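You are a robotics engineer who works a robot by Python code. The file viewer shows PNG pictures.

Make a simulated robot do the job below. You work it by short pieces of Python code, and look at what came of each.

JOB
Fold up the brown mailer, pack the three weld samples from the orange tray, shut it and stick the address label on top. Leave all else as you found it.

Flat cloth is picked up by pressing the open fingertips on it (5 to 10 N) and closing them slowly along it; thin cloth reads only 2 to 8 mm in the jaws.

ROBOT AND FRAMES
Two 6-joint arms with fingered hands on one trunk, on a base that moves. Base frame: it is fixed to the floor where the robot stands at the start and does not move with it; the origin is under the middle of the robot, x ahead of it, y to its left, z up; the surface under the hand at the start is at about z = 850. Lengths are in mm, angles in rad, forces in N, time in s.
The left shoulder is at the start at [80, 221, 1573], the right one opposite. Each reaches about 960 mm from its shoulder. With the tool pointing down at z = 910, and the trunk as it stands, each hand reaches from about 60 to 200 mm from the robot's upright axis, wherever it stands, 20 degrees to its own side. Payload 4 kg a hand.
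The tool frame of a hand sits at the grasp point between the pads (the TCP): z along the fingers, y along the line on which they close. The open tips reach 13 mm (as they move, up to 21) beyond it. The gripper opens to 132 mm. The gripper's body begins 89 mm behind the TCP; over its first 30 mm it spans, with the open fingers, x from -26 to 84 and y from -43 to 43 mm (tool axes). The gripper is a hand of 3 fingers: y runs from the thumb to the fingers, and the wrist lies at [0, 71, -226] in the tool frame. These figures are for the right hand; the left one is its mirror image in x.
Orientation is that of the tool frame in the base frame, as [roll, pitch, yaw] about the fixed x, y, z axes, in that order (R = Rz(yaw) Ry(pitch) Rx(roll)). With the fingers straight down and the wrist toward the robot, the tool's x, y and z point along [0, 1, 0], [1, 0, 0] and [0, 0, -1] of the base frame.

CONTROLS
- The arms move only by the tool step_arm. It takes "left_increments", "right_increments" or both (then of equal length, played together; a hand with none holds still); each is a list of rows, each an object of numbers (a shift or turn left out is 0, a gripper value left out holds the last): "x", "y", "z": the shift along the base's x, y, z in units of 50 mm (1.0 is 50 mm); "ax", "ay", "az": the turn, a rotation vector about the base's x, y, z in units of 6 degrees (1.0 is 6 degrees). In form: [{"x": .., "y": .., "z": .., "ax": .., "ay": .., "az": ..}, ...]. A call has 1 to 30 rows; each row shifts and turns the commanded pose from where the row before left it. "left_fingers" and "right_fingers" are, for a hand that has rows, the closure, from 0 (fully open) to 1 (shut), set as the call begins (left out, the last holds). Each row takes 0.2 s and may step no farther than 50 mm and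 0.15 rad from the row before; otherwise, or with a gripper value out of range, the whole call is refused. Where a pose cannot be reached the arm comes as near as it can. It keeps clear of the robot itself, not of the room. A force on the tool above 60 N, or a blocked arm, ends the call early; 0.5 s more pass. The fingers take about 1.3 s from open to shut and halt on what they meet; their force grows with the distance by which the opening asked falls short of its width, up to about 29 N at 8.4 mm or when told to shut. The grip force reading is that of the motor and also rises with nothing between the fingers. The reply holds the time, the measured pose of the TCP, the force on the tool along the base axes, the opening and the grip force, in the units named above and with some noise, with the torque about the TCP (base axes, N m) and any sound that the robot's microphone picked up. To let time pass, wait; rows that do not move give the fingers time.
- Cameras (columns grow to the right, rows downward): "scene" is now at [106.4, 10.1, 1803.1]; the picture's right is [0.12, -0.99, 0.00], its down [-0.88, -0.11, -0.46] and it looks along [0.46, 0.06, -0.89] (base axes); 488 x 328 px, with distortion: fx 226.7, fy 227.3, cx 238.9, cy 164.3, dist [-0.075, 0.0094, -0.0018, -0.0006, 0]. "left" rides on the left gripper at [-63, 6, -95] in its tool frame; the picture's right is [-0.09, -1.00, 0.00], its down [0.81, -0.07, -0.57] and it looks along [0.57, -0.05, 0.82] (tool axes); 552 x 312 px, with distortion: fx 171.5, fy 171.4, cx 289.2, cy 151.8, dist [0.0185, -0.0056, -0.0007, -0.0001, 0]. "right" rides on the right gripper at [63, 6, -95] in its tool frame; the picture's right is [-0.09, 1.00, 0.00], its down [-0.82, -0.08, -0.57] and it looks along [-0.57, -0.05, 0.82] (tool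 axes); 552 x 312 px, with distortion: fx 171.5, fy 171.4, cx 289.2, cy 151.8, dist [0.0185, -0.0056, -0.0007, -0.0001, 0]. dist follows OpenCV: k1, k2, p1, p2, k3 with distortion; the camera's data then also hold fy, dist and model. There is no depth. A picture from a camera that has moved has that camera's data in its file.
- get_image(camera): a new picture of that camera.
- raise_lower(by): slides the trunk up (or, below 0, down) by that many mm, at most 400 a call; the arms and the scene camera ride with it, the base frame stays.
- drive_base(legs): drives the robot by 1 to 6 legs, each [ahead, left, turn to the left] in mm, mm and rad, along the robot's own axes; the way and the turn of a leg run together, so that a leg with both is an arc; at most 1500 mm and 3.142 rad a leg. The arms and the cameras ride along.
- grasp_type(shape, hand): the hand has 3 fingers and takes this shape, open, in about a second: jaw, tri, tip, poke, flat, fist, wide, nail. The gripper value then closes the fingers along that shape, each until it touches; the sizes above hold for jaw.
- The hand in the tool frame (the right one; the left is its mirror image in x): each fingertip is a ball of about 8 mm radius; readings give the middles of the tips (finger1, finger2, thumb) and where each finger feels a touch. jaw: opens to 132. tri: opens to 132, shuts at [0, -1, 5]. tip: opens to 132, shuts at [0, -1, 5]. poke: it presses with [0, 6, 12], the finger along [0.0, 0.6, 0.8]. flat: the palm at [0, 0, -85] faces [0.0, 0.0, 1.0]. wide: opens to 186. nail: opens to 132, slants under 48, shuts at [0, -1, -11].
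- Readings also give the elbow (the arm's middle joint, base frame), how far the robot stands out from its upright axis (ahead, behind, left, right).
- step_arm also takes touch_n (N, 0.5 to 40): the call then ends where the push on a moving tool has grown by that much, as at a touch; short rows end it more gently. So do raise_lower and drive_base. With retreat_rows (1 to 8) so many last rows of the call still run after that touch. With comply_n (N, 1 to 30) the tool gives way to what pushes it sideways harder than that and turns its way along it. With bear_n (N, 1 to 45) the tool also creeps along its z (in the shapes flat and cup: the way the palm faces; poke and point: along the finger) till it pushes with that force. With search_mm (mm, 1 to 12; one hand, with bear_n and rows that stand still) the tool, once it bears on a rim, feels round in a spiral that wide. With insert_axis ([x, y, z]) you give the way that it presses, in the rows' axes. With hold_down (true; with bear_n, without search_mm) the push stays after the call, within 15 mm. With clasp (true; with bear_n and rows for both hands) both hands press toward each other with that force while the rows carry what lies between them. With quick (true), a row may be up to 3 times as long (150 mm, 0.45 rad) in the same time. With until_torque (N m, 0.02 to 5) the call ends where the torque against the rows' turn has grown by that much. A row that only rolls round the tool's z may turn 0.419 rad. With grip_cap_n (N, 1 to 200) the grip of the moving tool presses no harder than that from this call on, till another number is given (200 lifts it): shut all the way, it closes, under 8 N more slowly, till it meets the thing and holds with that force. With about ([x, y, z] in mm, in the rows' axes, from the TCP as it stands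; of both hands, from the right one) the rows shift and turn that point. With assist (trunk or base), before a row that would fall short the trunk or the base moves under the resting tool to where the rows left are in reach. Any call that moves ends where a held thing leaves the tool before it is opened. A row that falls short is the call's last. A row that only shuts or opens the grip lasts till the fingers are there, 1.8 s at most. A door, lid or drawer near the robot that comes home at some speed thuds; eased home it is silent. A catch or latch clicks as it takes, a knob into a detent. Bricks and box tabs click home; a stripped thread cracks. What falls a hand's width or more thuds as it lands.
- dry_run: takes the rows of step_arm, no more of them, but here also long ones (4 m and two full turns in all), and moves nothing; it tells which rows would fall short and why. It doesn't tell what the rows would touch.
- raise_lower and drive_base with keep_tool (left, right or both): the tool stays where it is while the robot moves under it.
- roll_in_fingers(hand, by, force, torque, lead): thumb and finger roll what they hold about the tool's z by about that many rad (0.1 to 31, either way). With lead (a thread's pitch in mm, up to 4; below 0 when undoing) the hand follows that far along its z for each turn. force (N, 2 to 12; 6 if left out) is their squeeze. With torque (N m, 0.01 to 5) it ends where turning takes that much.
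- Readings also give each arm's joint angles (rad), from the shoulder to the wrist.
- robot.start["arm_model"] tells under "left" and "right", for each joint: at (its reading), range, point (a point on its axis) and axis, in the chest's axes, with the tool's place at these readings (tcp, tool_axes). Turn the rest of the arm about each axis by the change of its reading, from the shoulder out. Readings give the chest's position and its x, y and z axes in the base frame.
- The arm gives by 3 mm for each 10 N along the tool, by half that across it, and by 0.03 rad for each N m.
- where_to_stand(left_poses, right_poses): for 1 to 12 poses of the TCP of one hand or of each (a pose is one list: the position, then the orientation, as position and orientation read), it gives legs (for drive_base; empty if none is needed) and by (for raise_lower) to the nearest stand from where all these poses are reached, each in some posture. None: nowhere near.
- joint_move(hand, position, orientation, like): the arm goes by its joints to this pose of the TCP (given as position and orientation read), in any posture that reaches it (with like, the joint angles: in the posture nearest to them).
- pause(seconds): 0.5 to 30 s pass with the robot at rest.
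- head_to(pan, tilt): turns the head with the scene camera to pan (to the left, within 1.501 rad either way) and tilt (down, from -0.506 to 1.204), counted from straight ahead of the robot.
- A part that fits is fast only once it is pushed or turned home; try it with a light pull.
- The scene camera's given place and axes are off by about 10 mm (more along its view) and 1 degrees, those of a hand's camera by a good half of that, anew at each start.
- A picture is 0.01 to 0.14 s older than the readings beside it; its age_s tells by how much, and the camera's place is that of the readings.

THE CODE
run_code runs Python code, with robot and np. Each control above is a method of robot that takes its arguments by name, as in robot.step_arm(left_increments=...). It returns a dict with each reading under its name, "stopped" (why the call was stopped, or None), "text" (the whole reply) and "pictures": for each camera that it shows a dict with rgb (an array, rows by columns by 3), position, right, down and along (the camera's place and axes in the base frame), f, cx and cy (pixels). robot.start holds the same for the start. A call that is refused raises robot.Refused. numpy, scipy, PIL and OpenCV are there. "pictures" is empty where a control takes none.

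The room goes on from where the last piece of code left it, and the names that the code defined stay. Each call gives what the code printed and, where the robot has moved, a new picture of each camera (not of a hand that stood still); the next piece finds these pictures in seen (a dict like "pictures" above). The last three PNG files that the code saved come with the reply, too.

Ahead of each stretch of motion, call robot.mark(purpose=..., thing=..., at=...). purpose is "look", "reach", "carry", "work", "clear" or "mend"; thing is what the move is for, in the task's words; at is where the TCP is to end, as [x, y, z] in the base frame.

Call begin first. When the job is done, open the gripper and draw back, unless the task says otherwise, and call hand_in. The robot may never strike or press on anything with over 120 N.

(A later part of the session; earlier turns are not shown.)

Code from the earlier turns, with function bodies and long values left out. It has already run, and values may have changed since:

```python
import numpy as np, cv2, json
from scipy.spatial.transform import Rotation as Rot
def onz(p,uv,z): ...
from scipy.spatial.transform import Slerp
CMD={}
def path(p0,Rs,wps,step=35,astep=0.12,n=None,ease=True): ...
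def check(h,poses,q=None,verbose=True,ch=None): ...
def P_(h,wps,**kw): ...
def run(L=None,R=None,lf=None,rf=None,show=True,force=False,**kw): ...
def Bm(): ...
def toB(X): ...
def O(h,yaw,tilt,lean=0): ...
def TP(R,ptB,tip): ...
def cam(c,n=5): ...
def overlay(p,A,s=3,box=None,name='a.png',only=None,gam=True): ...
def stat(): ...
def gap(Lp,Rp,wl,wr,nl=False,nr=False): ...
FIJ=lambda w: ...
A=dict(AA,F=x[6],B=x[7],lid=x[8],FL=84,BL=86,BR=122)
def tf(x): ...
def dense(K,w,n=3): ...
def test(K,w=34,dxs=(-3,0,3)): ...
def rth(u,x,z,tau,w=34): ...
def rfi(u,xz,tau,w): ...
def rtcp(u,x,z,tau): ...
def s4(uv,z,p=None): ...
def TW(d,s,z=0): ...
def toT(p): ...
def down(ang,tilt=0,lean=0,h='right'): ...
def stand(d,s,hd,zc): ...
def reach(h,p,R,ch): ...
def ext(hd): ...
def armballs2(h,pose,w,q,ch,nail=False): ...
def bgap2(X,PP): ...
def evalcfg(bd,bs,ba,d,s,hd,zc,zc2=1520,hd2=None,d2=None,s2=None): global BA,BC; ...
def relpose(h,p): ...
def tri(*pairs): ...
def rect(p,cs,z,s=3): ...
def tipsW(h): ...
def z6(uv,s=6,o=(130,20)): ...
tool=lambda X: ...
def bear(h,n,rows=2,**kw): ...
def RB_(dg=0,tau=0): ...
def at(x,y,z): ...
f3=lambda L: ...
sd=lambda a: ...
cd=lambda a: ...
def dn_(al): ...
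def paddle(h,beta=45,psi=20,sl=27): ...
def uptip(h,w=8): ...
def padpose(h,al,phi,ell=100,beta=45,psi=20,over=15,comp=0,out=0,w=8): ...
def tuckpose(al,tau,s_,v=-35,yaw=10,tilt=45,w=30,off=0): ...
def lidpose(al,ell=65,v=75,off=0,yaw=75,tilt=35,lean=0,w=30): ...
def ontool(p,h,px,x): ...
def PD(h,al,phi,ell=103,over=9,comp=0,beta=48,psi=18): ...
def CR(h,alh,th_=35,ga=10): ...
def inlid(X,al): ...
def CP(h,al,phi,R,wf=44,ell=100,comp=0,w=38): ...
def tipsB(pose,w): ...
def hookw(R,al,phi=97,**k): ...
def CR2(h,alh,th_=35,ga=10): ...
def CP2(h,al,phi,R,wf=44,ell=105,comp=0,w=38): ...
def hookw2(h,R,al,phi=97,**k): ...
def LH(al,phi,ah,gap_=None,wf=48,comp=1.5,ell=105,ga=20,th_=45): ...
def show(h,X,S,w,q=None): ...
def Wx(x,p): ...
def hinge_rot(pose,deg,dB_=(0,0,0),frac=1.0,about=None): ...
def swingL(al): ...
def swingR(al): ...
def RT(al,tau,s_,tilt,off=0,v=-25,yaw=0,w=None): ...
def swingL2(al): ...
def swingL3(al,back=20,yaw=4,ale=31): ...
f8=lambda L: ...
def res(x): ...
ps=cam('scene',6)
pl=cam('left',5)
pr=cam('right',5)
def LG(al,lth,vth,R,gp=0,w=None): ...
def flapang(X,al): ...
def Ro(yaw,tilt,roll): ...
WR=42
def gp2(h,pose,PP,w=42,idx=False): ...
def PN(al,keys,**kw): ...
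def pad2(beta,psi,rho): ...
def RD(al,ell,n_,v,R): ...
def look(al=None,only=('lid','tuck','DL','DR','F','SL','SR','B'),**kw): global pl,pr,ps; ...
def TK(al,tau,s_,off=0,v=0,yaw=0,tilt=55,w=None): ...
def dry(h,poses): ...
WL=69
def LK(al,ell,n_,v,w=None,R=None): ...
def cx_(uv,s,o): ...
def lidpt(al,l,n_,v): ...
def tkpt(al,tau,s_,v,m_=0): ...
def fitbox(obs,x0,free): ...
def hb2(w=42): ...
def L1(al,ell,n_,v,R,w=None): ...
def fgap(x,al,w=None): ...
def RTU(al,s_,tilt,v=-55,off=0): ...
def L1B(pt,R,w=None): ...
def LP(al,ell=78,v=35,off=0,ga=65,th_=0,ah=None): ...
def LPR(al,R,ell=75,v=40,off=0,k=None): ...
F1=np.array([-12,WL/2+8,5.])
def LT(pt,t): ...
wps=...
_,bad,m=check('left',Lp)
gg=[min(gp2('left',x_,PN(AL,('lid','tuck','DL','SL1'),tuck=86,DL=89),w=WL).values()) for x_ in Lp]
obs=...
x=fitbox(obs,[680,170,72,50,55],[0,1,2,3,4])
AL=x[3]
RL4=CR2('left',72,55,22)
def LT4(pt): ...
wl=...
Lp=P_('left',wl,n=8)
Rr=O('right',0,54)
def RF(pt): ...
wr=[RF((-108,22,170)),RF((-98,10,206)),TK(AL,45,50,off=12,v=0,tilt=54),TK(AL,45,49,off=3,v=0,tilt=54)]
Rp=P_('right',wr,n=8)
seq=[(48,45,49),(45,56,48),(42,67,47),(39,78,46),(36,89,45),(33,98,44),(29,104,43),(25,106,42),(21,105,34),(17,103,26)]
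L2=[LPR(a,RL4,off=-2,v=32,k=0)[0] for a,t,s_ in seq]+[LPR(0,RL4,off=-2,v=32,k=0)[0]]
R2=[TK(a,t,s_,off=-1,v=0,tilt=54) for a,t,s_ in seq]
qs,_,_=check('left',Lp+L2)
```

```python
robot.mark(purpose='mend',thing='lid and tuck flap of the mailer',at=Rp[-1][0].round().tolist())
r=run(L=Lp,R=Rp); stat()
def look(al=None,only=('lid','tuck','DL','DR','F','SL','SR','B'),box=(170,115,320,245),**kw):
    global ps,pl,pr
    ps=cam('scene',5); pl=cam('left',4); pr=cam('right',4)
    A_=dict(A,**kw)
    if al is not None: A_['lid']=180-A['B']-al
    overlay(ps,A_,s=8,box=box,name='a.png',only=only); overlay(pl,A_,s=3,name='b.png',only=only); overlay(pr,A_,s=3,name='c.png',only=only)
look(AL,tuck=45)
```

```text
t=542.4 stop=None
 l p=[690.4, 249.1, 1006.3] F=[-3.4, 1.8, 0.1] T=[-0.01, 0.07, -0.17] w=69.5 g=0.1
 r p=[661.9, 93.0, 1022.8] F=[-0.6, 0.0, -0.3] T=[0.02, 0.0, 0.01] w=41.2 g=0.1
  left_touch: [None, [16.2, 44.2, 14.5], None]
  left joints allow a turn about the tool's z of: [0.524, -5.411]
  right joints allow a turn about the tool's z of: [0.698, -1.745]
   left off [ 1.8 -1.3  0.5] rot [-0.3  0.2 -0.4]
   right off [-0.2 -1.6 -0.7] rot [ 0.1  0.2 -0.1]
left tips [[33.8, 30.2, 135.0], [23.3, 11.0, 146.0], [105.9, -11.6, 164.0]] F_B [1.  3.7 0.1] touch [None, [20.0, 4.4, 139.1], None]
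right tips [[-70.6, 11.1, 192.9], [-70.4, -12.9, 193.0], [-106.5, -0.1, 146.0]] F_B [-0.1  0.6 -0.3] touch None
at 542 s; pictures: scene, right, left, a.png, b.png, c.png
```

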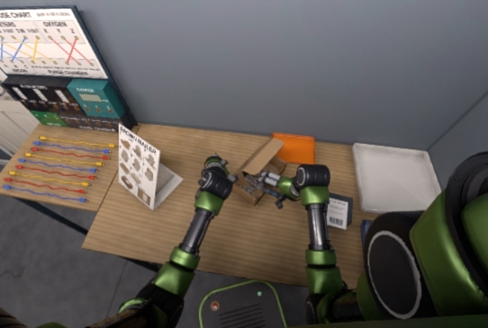

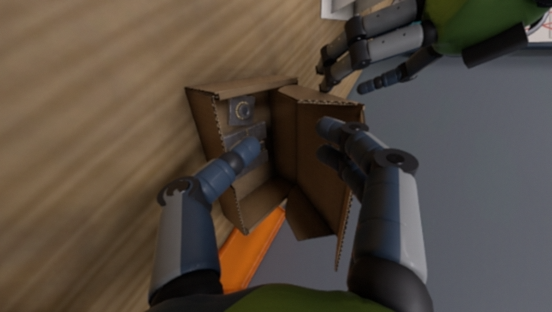

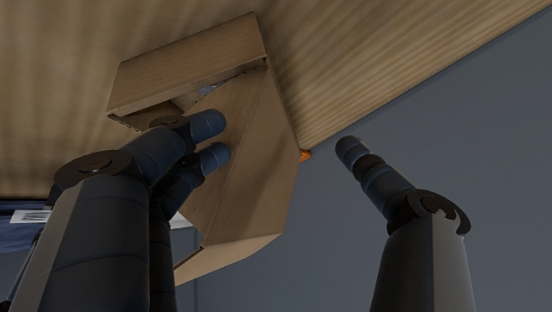

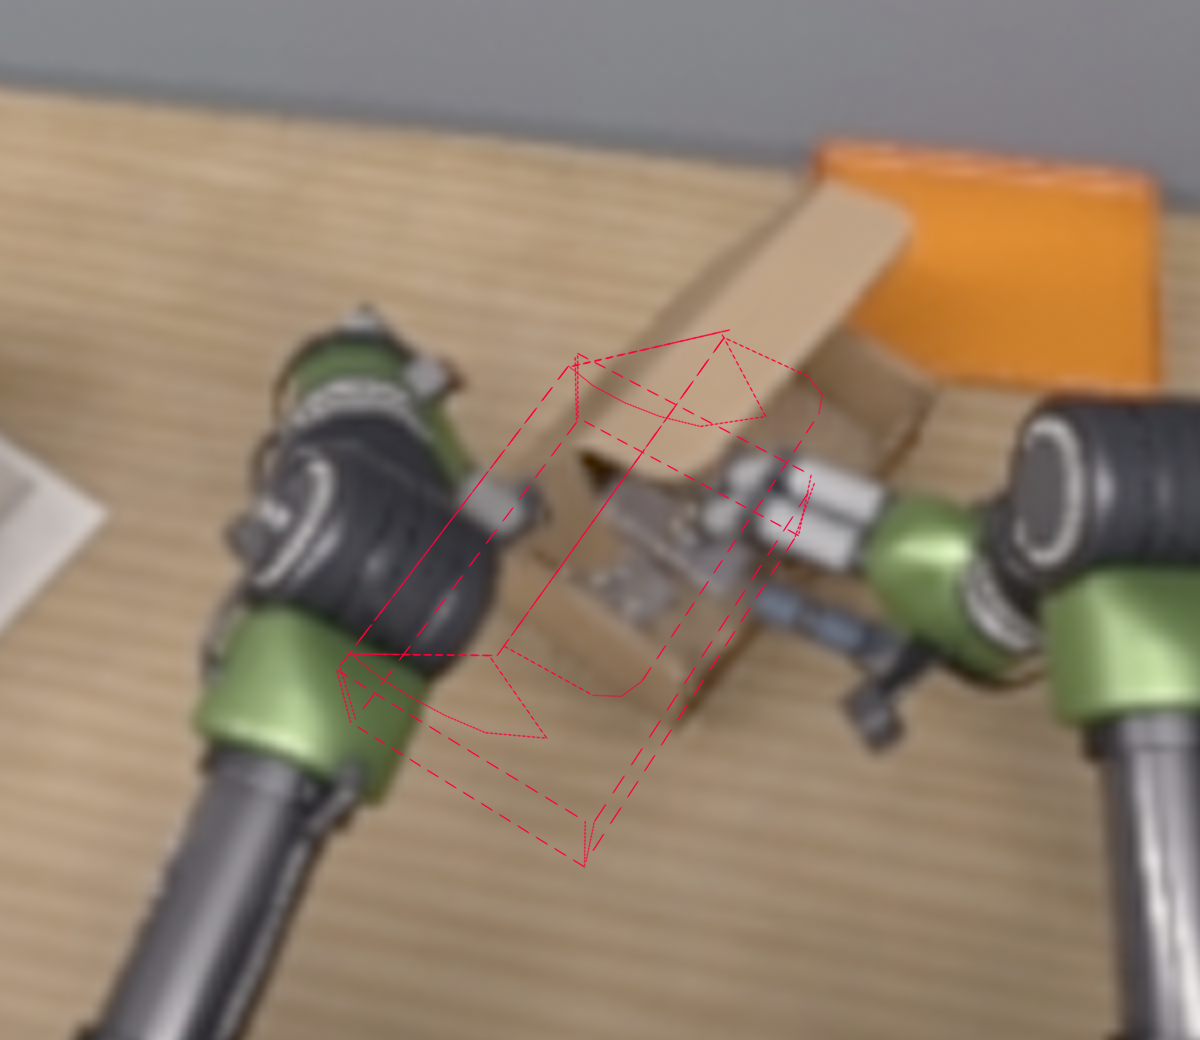

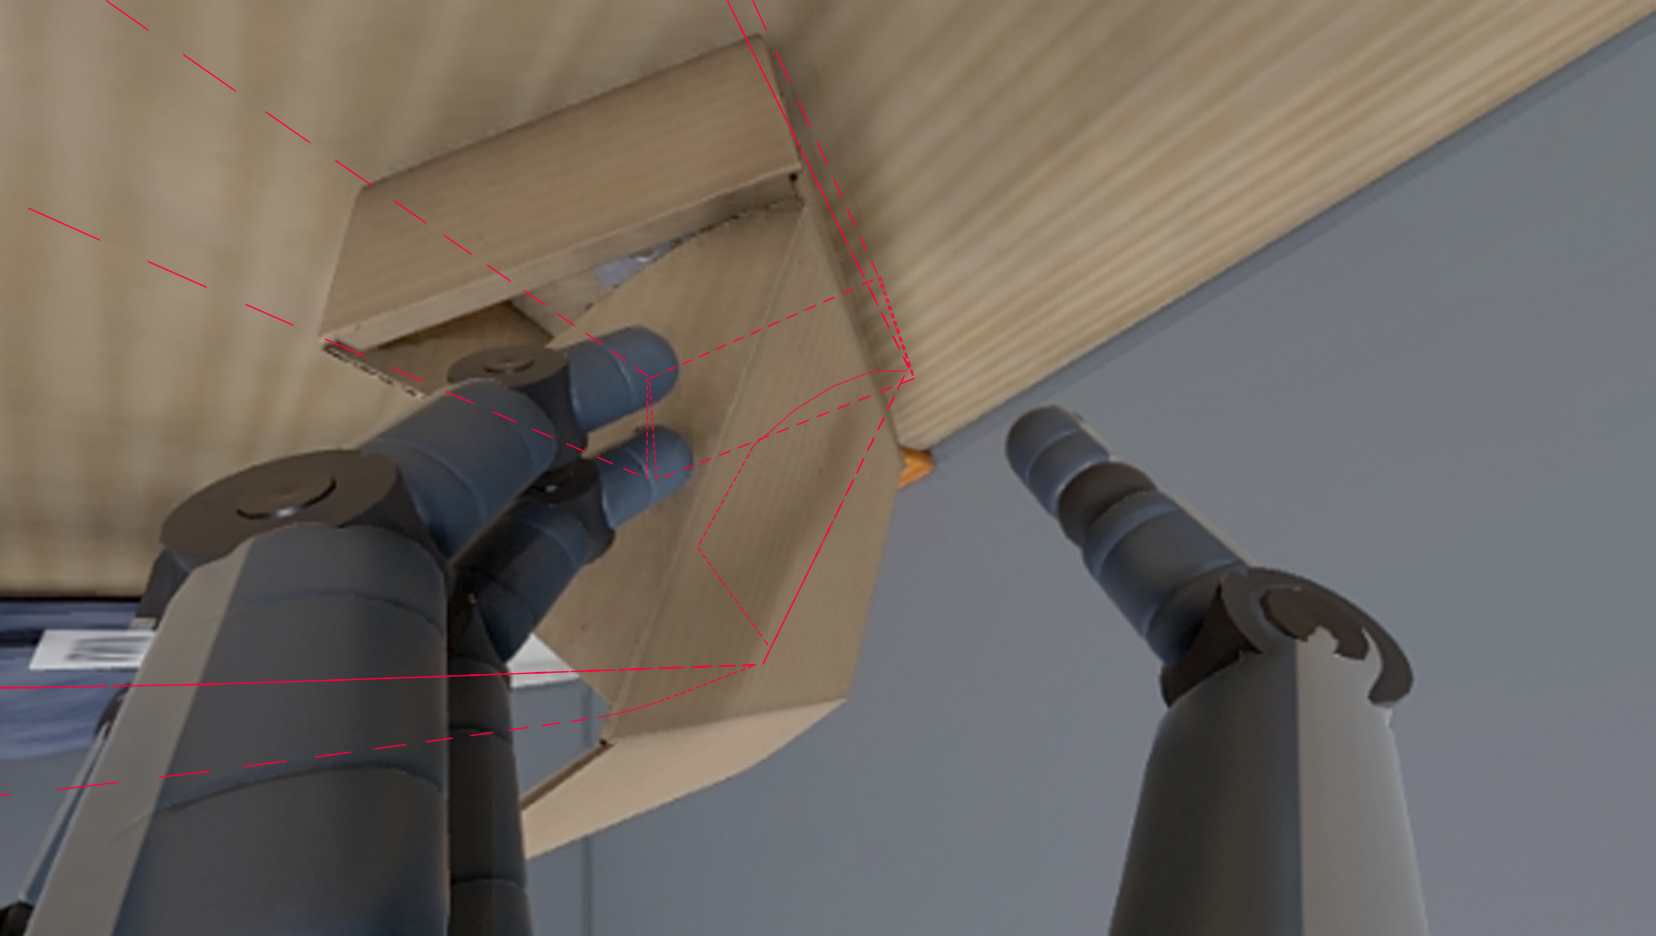

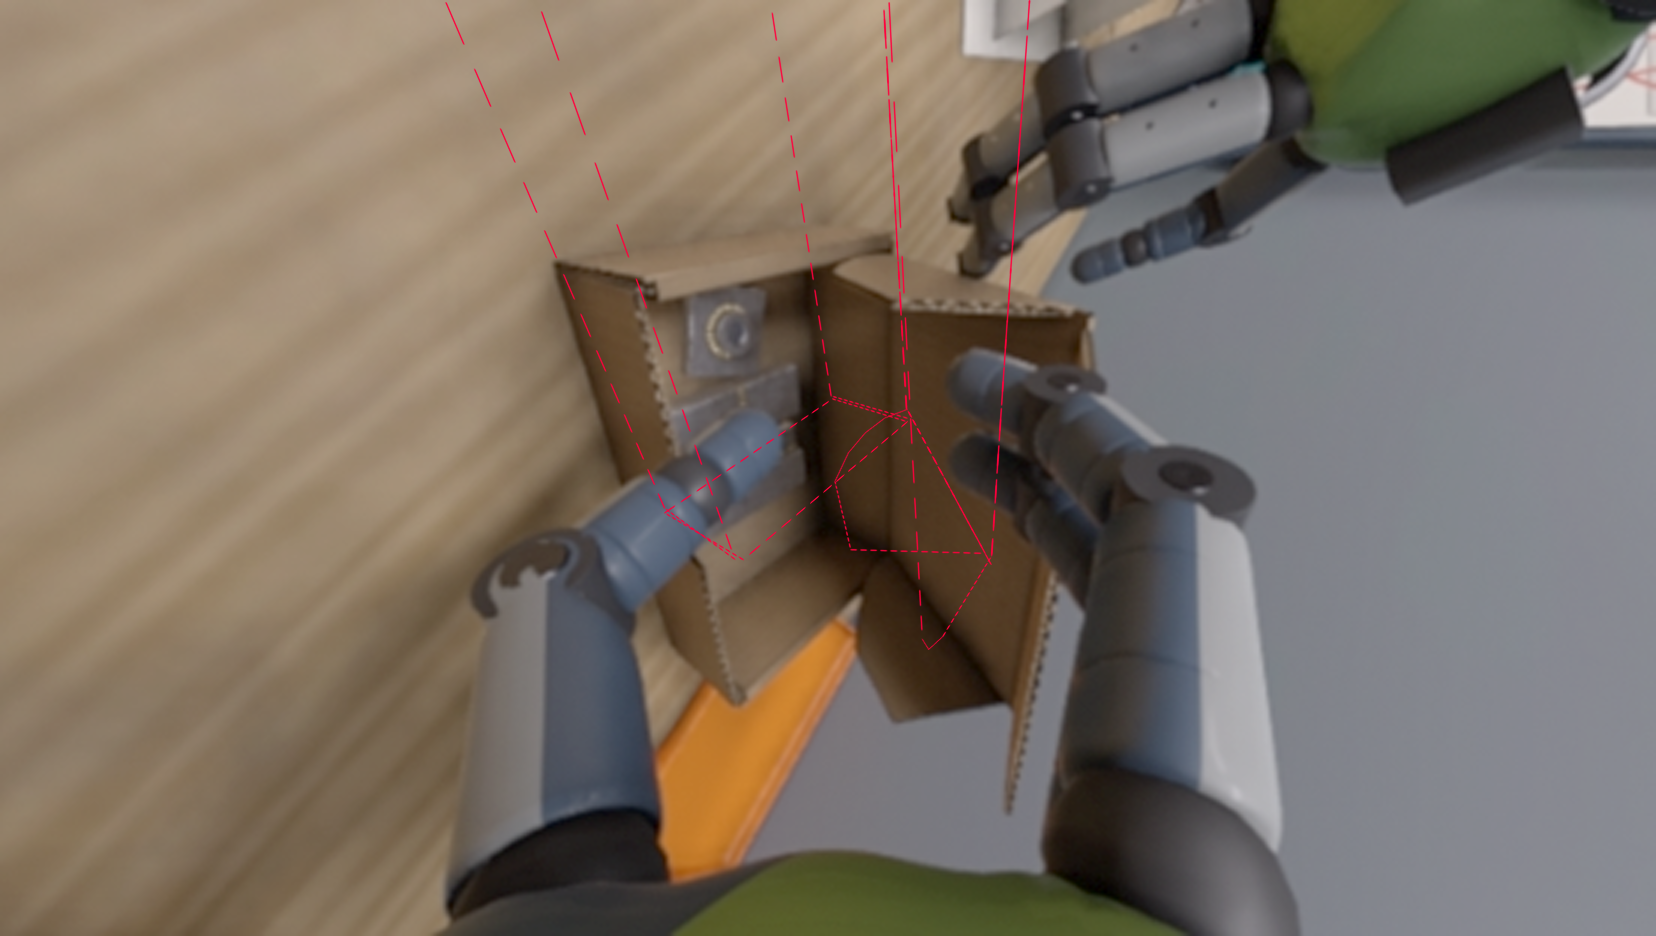

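```python
ps_old_tray=onz(ps,z6([(808,220),(1062,243),(1062,415),(790,385)],6,(130,100)),868); TRAY0=ps_old_tray.copy()
s8=lambda uv:cx_(uv,8,(170,115))
obs=[(pl,f3((360,188)),(-75,117,0),1),(pl,f3((320,338)),(-75,117,71),1),(pl,f3((800,165)),(75,117,71),1),(pl,f3((760,33)),(75,117,0),1),(pl,f3((610,742)),lambda x:lidpt(x[3],146,-1,105),1),(pl,f3((847,700)),lambda x:lidpt(x[3],146,-1,-104),1),
 (pr,f3((555,263)),(-75,117,0),1),(pr,f3((675,650)),(-75.5,-113,0),1),(pr,f3((742,703)),(-77,-115,70),1),(pr,f3((1090,315)),lambda x:lidpt(x[3],146,0,105),1),
 (pr,f3((1010,812)),lambda x:tkpt(x[3],x[4],58,-93),.7),(ps,s8((915,222)),lambda x:tkpt(x[3],x[4],58,-93),1),(ps,s8((680,478)),lambda x:tkpt(x[3],x[4],58,93),1),(pr,f3((893,722)),lambda x:lidpt(x[3],120,59*sd(x[5]),-104.5-59*cd(x[5])),1),(pr,f3((893,302)),lambda x:lidpt(x[3],120,59*sd(x[6]),104.5+59*cd(x[6])),1)]
x=fitbox(obs,[790,170,70,62,45,88,100],[0,1,2,3,4,5,6]); print(toB([x[0],x[1],850]))
BC=np.array([x[0],x[1],849.9]); BA=x[2]; AL=x[3]; A.update(lid=180-A['B']-x[3],tuck=x[4],DL=x[6],DR=x[5])
overlay(ps,A,s=8,box=(190,105,340,235),name='a.png',only=['lid','tuck','F','SL','SR','base']); overlay(pl,A,s=3,name='b.png',only=['lid','tuck','DL','SL','SL1']); overlay(pr,A,s=4,box=(150,40,400,290),name='c.png',only=['lid','tuck','DR','DL','F','SR','SR1','B'])
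stat(); print(inlid(toB(tipsW('left')),x[3]).round(1), inlid(toB(tipsW('right')),x[3]).round(1))
T1=onz(ps,s8([(820,142),(1160,174),(1165,395)]),868); print('tray before',TRAY0.round(0),'now',T1.round(0),(T1-TRAY0[:3]).round(0)); print(toT(TRAY0).round(0),toT(T1).round(0),toT(BC).round(0))
```

```text
fit [774.9 145.1  70.1  61.3  40.7  79.   84.8] res [1.5, -0.8, 1.4, 1.7, -0.2, 1.8, 0.1, -1.0, -0.4, -0.3, 1.1, -1.0, -2.5, -1.9, -2.6, -3.5, -1.2, 0.0, -0.2, -0.8, -0.4, 0.2, -0.4, -0.4, 0.4, -0.6, 0.1, -0.0, 0.2, 0.0]
[-16.1 -98.4   0.1]
left tips [[34.3, 133.6, 135.0], [26.2, 113.2, 146.0], [110.8, 100.5, 164.0]] F_B [0.5 3.8 0.1] touch [None, [23.7, 106.3, 139.1], None]
right tips [[-67.1, 102.2, 192.9], [-64.0, 78.4, 193.0], [-101.4, 86.9, 146.0]] F_B [-0.2  0.6 -0.3] touch None
[[ 77.3   3.8 133.6]
 [ 90.9   5.7 113.2]
 [ 66.1 -77.3 100.5]] [[176.8  64.9 102.2]
 [175.5  62.2  78.4]
 [152.2 117.6  86.9]]
tray before [[1015.  177.  868.]
 [1061.  -34.  868.]
 [ 890.  -65.  868.]
 [ 848.  144.  868.]] now [[1053.  146.  868.]
 [1100.  -69.  868.]
 [ 930.  -99.  868.]] [[ 39. -31.   0.]
 [ 39. -35.   0.]
 [ 40. -34.   0.]]
[[670. 131. 868.]
 [676. -85. 868.]
 [503. -83. 868.]
 [500. 130. 868.]] [[ 702.   93.  868.]
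 [ 708. -127.  868.]
 [ 536. -124.  868.]] [429. 144. 850.]
at 542 s; pictures: a.png, b.png, c.png
```

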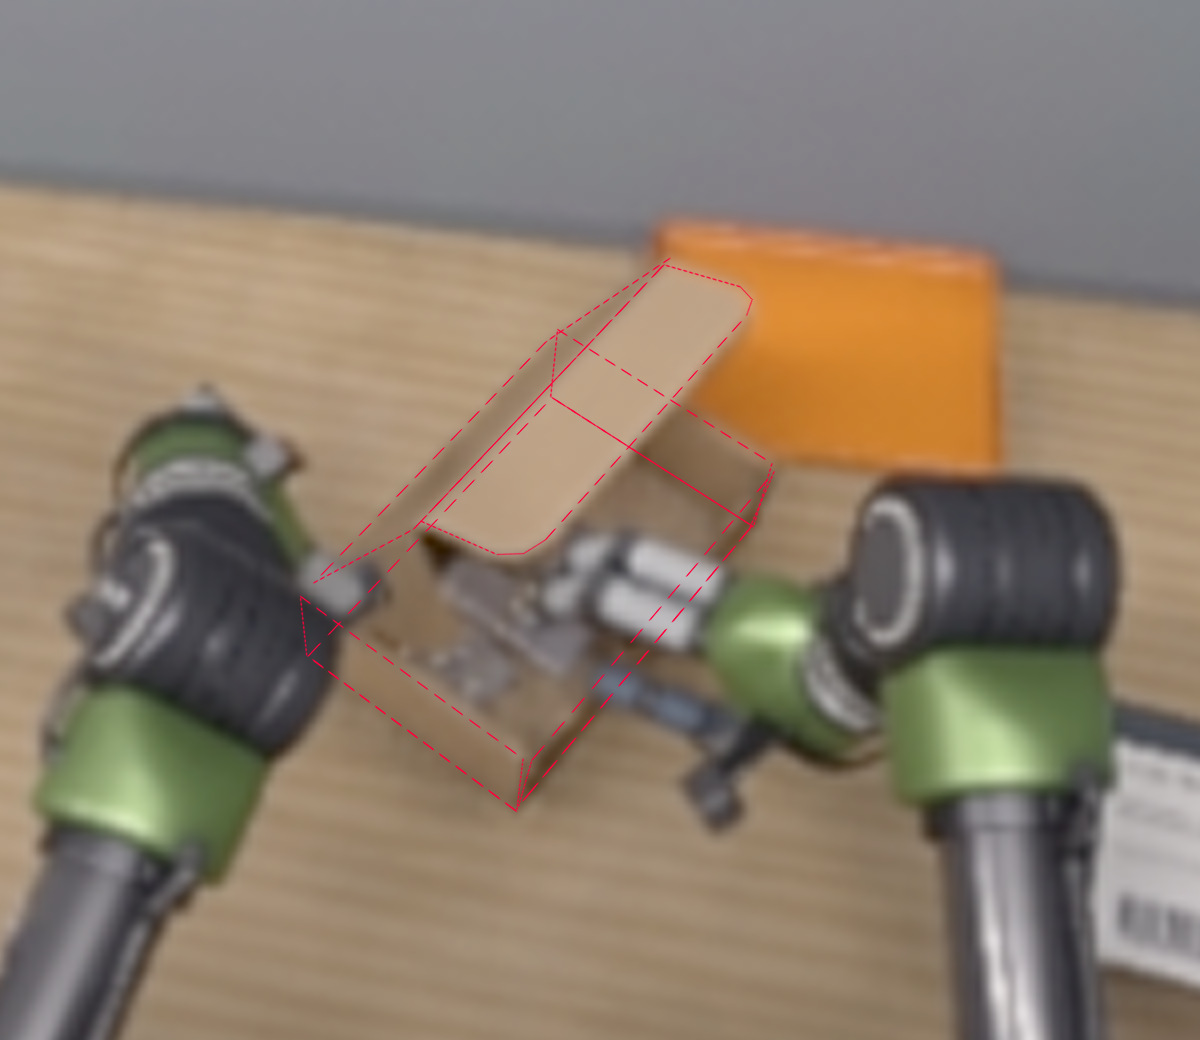

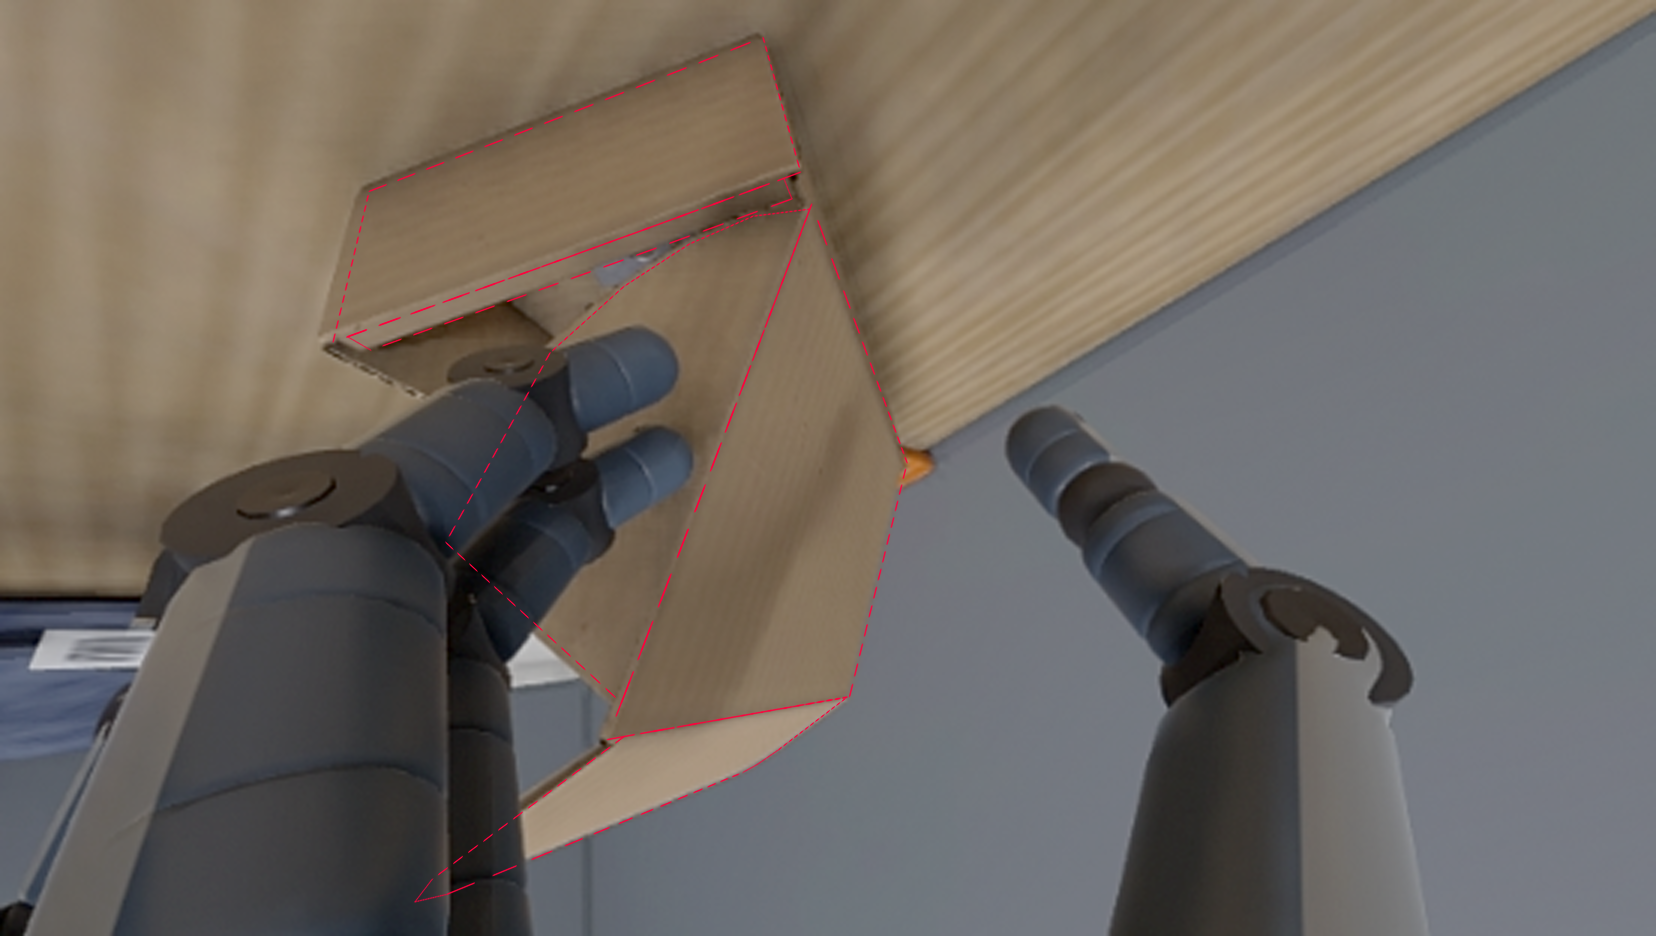

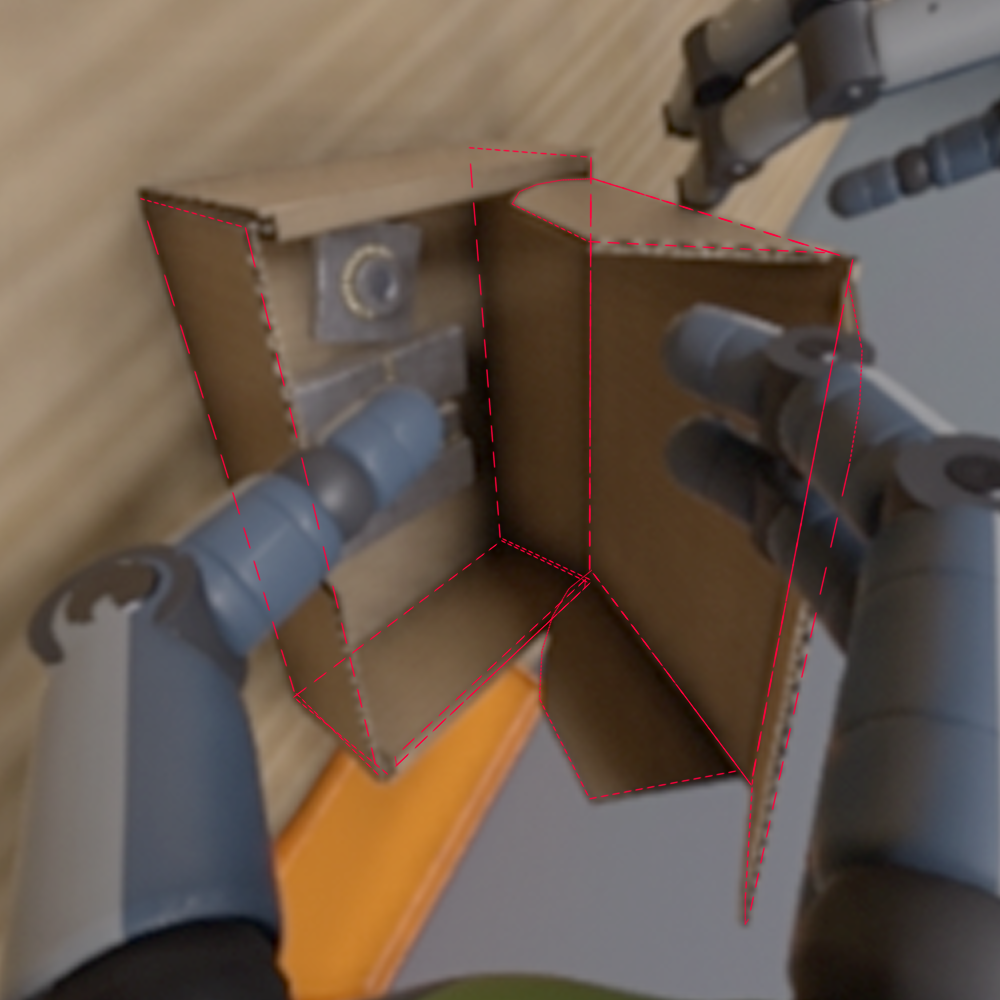

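```python
Rr=O('right',0,54); sr=Slerp([0,1],Rot.from_matrix([CMD['right'][1],Rr]))
def RF(pt,t=1): R=sr(t).as_matrix(); return (TP(R,pt,FIJ(WR)),R)
w1=RF((-76,75,215),.3); w2=RF((-66,40,242),.7); w3=TK(AL,41,44,off=13,v=15,tilt=54); w4=TK(AL,41,43,off=1,v=10,tilt=54)
Rp=[w1]+path(*w1,[w2],n=2)+path(*w2,[w3],n=2)+[w4]
check('right',Rp); dry('right',Rp)
for y_ in Rp: print([min(gp2('right',y_,PN(a,('lid','tuck','F','DL'))).values()) for a in (AL,63)])
print(gap(None,Rp,WL,WR))
RL4=CR2('left',72,55,22)
seq=[(45,45,44),(42,60,44),(39,75,44),(36,89,43),(33,98,42),(29,104,41),(25,106,40),(21,105,33),(17,103,26)]
L2=[LPR(a,RL4,off=-2,v=40,k=0)[0] for a,t,s_ in seq]+[LPR(0,RL4,off=-2,v=40,k=0)[0]]; R2=[TK(a,t,s_,off=-1,v=10,tilt=54) for a,t,s_ in seq]
L2=path(*CMD['left'],[L2[0]])+L2; qs,_,_=check('left',L2); print([round(q[4],2) for q in qs]); check('right',Rp+R2); print(gap(L2[-10:],R2,WL,WR)); dry('left',L2); dry('right',Rp+R2)
```

```text
right n 6 min margin 0.15 bad [] q [0.27, -0.02, 1.95, 0.19, -1.78, -0.85]
every row is in reach
right fingertips at the last pose, as now bent (base frame): [[744.0, 122.0, 1070.0], [767.0, 114.0, 1071.0], [743.0, 83.0, 1024.0]]
[12.5, 17.6]
[10.0, 12.8]
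[16.7, 16.1]
[10.3, 5.7]
[12.8, 8.1]
[0.8, -3.8]
[91, 100, 113, 111, 112, 113]
left n 13 min margin 1.04 bad [] q [-0.7, 0.34, 1.13, -0.85, -0.63, -1.6]
[np.float64(-0.79), np.float64(-0.75), np.float64(-0.7), np.float64(-0.7), np.float64(-0.7), np.float64(-0.7), np.float64(-0.69), np.float64(-0.69), np.float64(-0.69), np.float64(-0.68), np.float64(-0.68), np.float64(-0.67), np.float64(-0.63)]
right n 15 min margin 0.15 bad [] q [0.37, -0.11, 1.65, 0.21, -1.41, -1.03]
[65, 69, 69, 65, 62, 59, 59, 57, 56, 45]
every row is in reach
left fingertips at the last pose, as now bent (base frame): [[737.0, 158.0, 927.0], [751.0, 142.0, 939.0], [800.0, 211.0, 958.0]]
every row is in reach
right fingertips at the last pose, as now bent (base frame): [[729.0, 81.0, 935.0], [752.0, 73.0, 936.0], [728.0, 43.0, 888.0]]
at 542 s; pictures: scene
```

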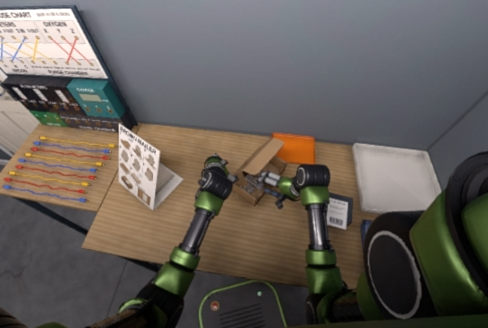

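```python
robot.mark(purpose='mend',thing='tuck flap of the lid',at=Rp[-1][0].round().tolist())
r=run(R=Rp,touch_n=None) if False else run(R=Rp)
stat(); SB=(190,105,340,235); look(AL,box=SB)
```

```text
t=545.0 stop=None
 l p=[690.9, 248.9, 1006.3] F=[-2.8, 2.0, 1.1] T=[0.0, 0.05, -0.13] w=69.5 g=0.1
 r p=[747.8, 97.4, 1049.3] F=[0.0, 0.2, 0.3] T=[-0.01, -0.01, -0.01] w=41.2 g=0.1
  left_touch: [None, [15.9, 44.2, 14.2], None]
  right joints allow a turn about the tool's z of: [0.698, -1.92]
   right off [ 0.4 -1.2 -1.9] rot [-0.   0.3 -0.1]
left tips [[34.3, 133.1, 134.9], [26.1, 113.1, 145.0], [110.8, 100.0, 164.1]] F_B [0.9 3.3 1.1] touch [None, [23.8, 106.2, 139.1], None]
right tips [[-32.1, 20.4, 219.4], [-31.9, -3.6, 219.4], [-68.1, 9.4, 172.5]] F_B [0.2 0.1 0.3] touch None
at 545 s; pictures: scene, right, a.png, b.png, c.png
```

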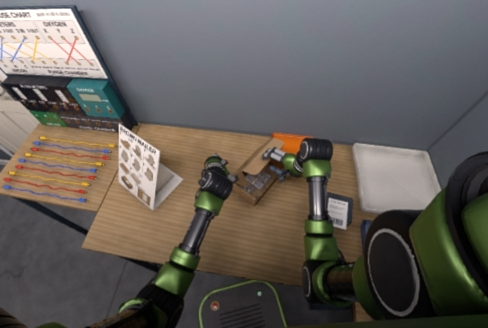

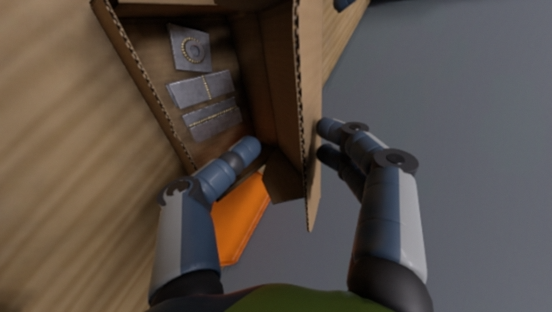

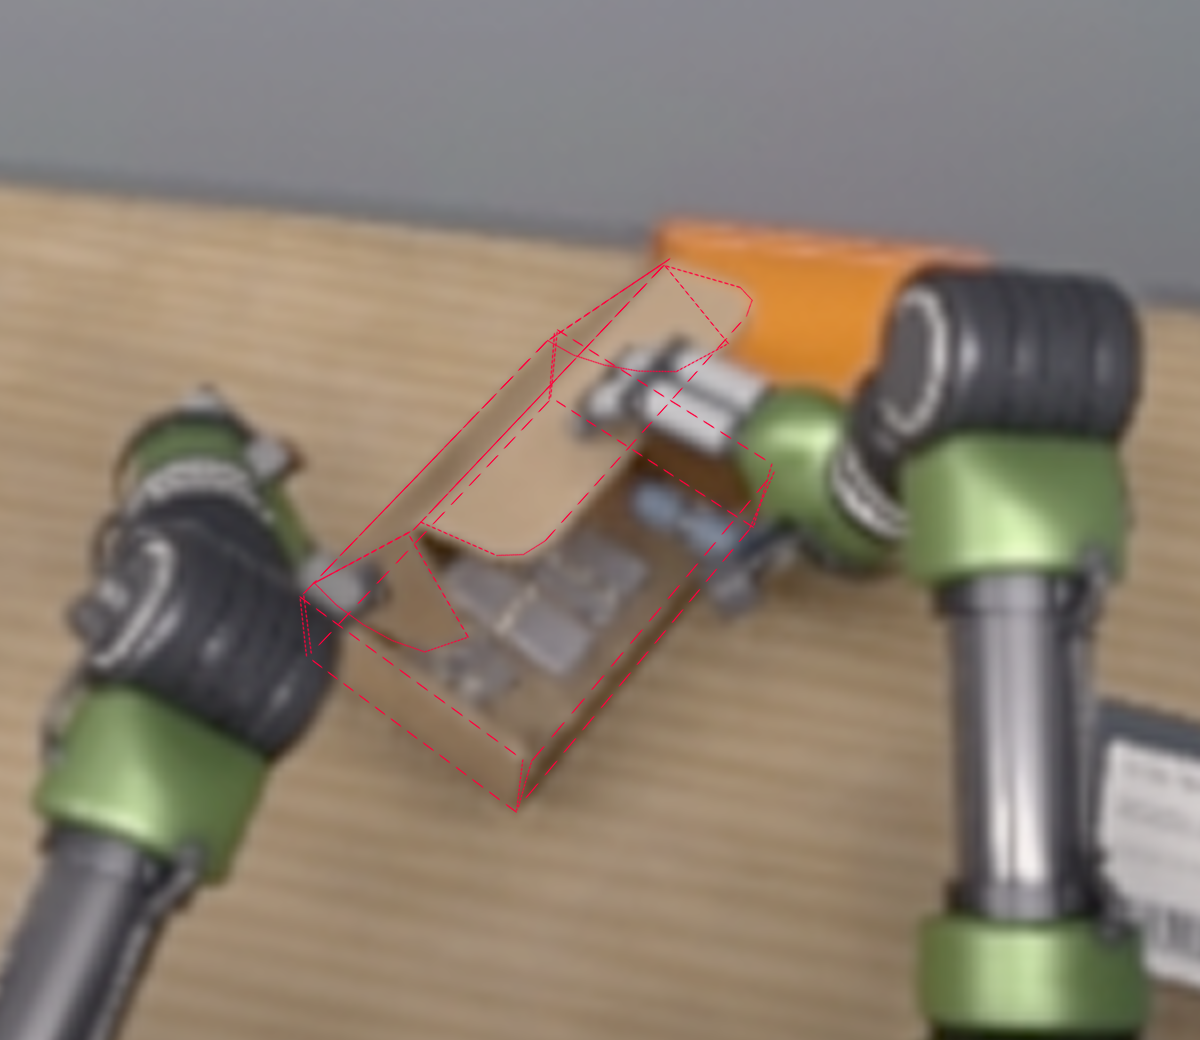

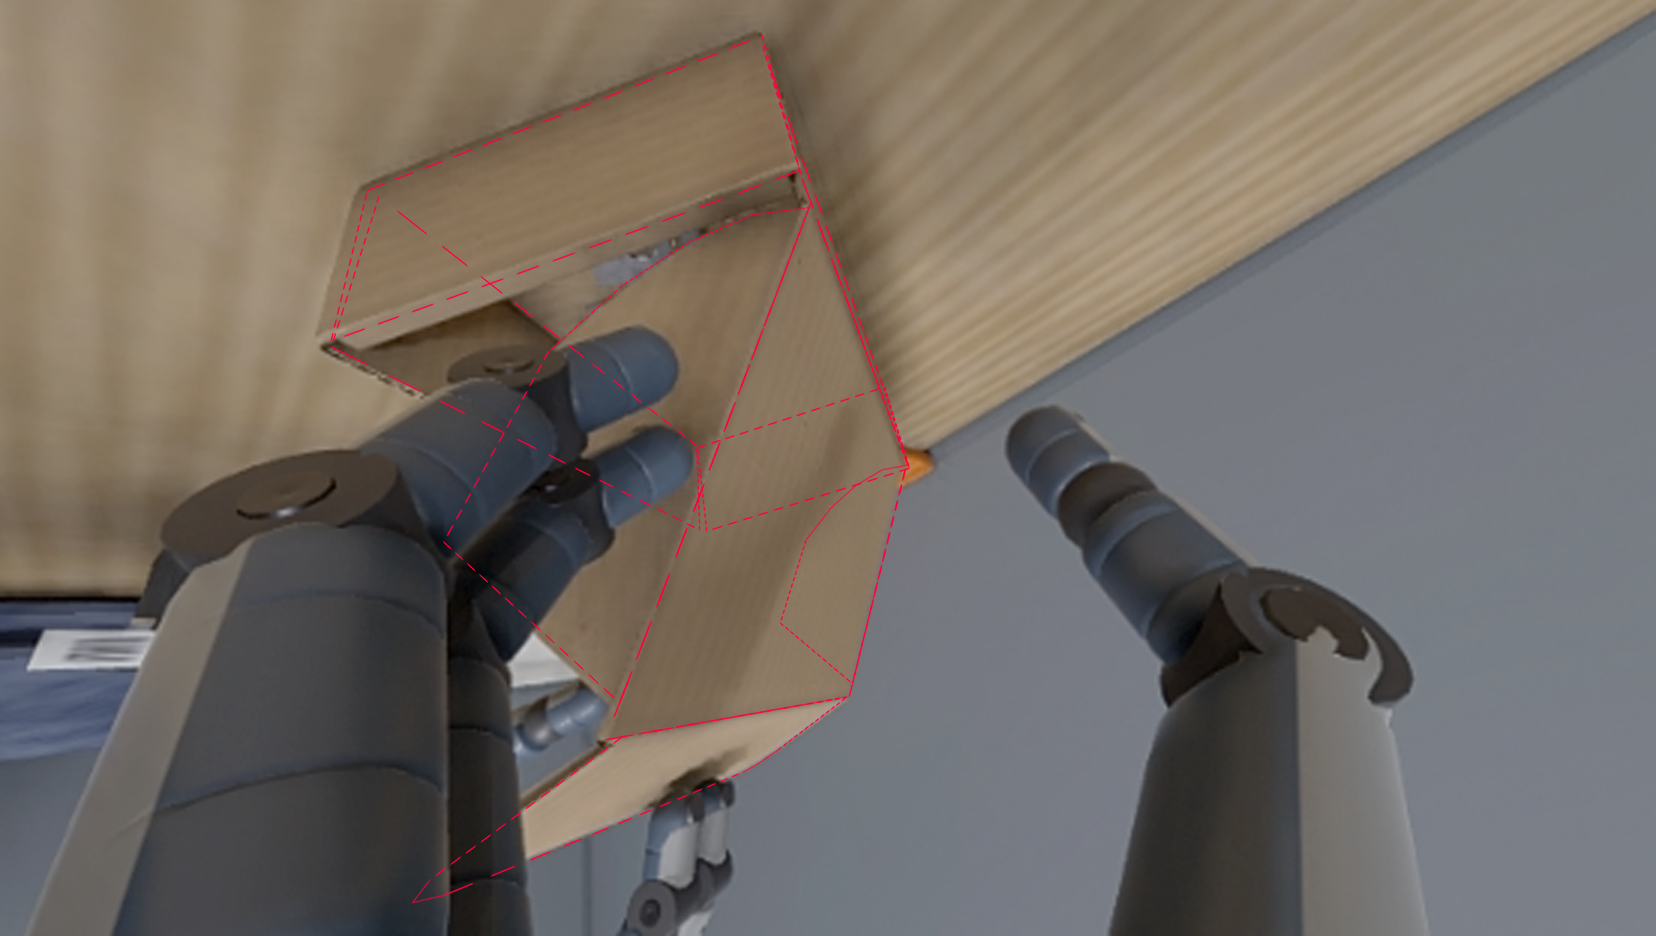

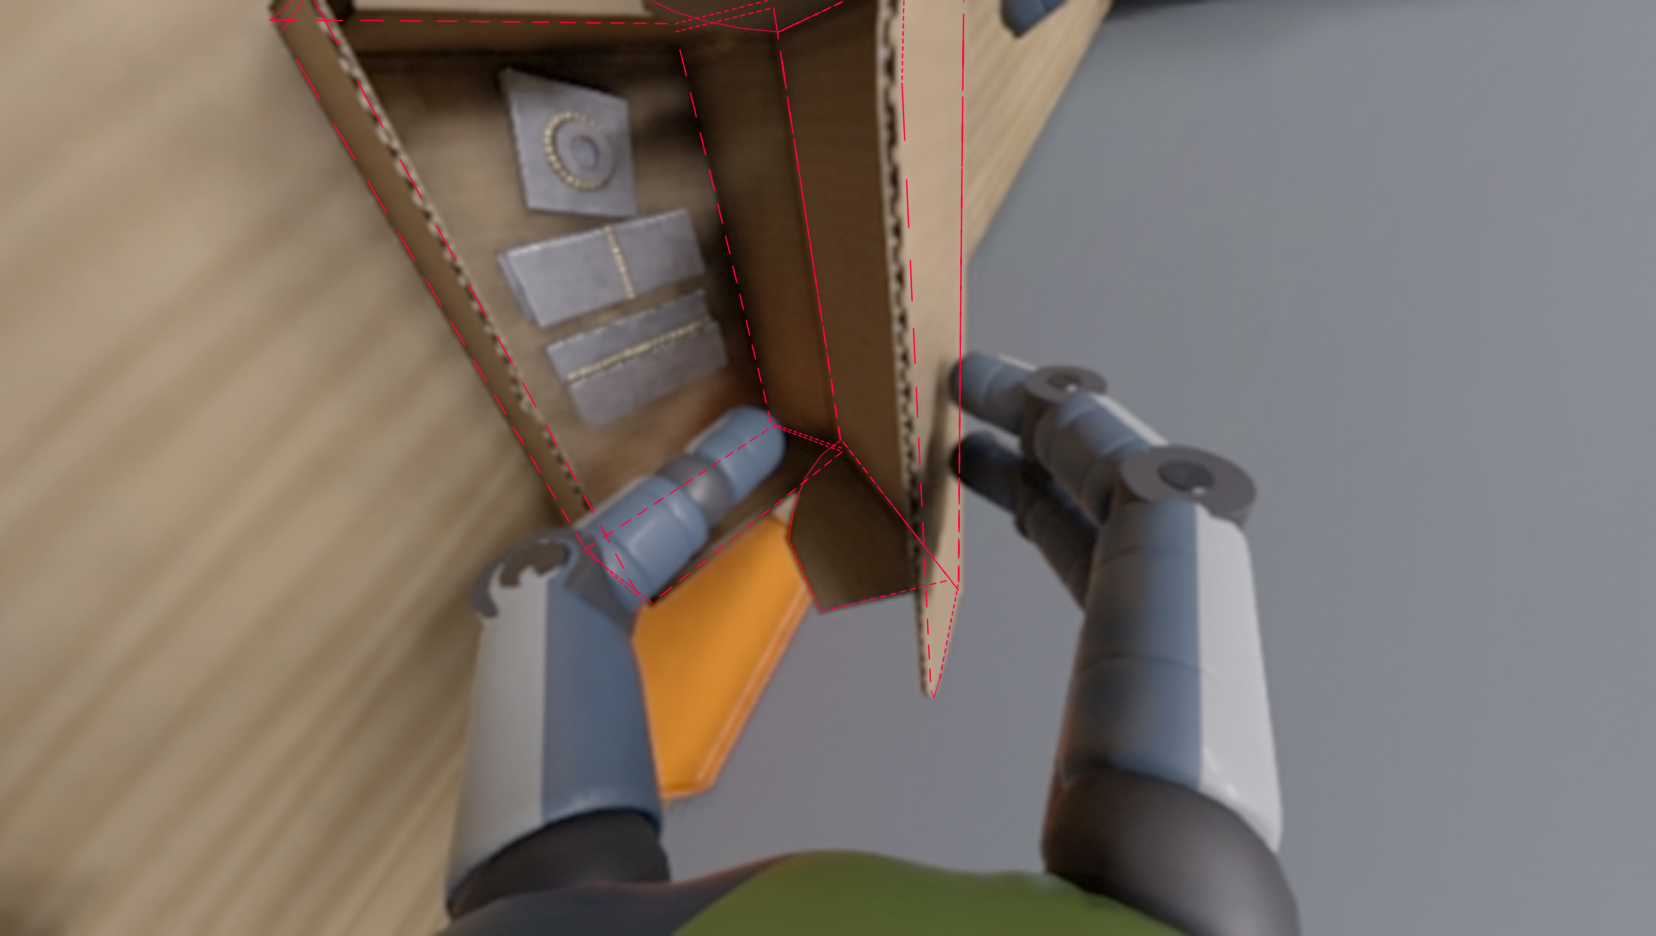

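```python
p0,Rl=CMD['left']; Lp=[(p0+Bm()@np.array([0,k,0.]),Rl) for k in (5,9)]
Rp=[TK(a,t,s_,off=o,v=10,tilt=54) for a,t,s_,o in ((61,42,43,0),(60,43,43,-.5),(57,45,43,-1),(54,46,43,-1),(51,47,43,-1),(48,48,43,-1),(45,49,43,-1))]
check('right',Rp)
robot.mark(purpose='mend',thing='lid of the mailer',at=Rp[-1][0].round().tolist())
r=run(L=Lp,R=Rp); stat(); look(45,box=SB,tuck=49,DL=88,DR=88)
```

```text
right n 7 min margin 0.23 bad [] q [0.36, -0.11, 1.92, 0.2, -1.67, -0.97]
t=547.8 stop=None
 l p=[680.7, 253.1, 1006.3] F=[0.5, 0.3, -0.4] T=[-0.02, 0.0, 0.01] w=69.8 g=0.1
 r p=[733.8, 59.0, 1006.4] F=[0.1, -0.5, 0.0] T=[0.0, 0.0, 0.01] w=41.1 g=0.0
  left joints allow a turn about the tool's z of: [0.524, -5.411]
  right joints allow a turn about the tool's z of: [1.047, -1.745]
   left off [ 0.6 -0.4  0.5] rot [-0.2  0.1 -0. ]
   right off [ 0.  -2.1 -0.7] rot [-0.   0.3 -0.1]
left tips [[34.7, 143.9, 134.9], [26.6, 123.9, 145.0], [111.4, 111.3, 164.2]] F_B [ 0.5 -0.4 -0.4] touch None
right tips [[-74.6, 20.9, 176.4], [-73.7, -2.8, 177.1], [-109.0, 9.4, 129.6]] F_B [-0.4 -0.3  0. ] touch None
at 548 s; pictures: scene, right, left, a.png, b.png, c.png
```

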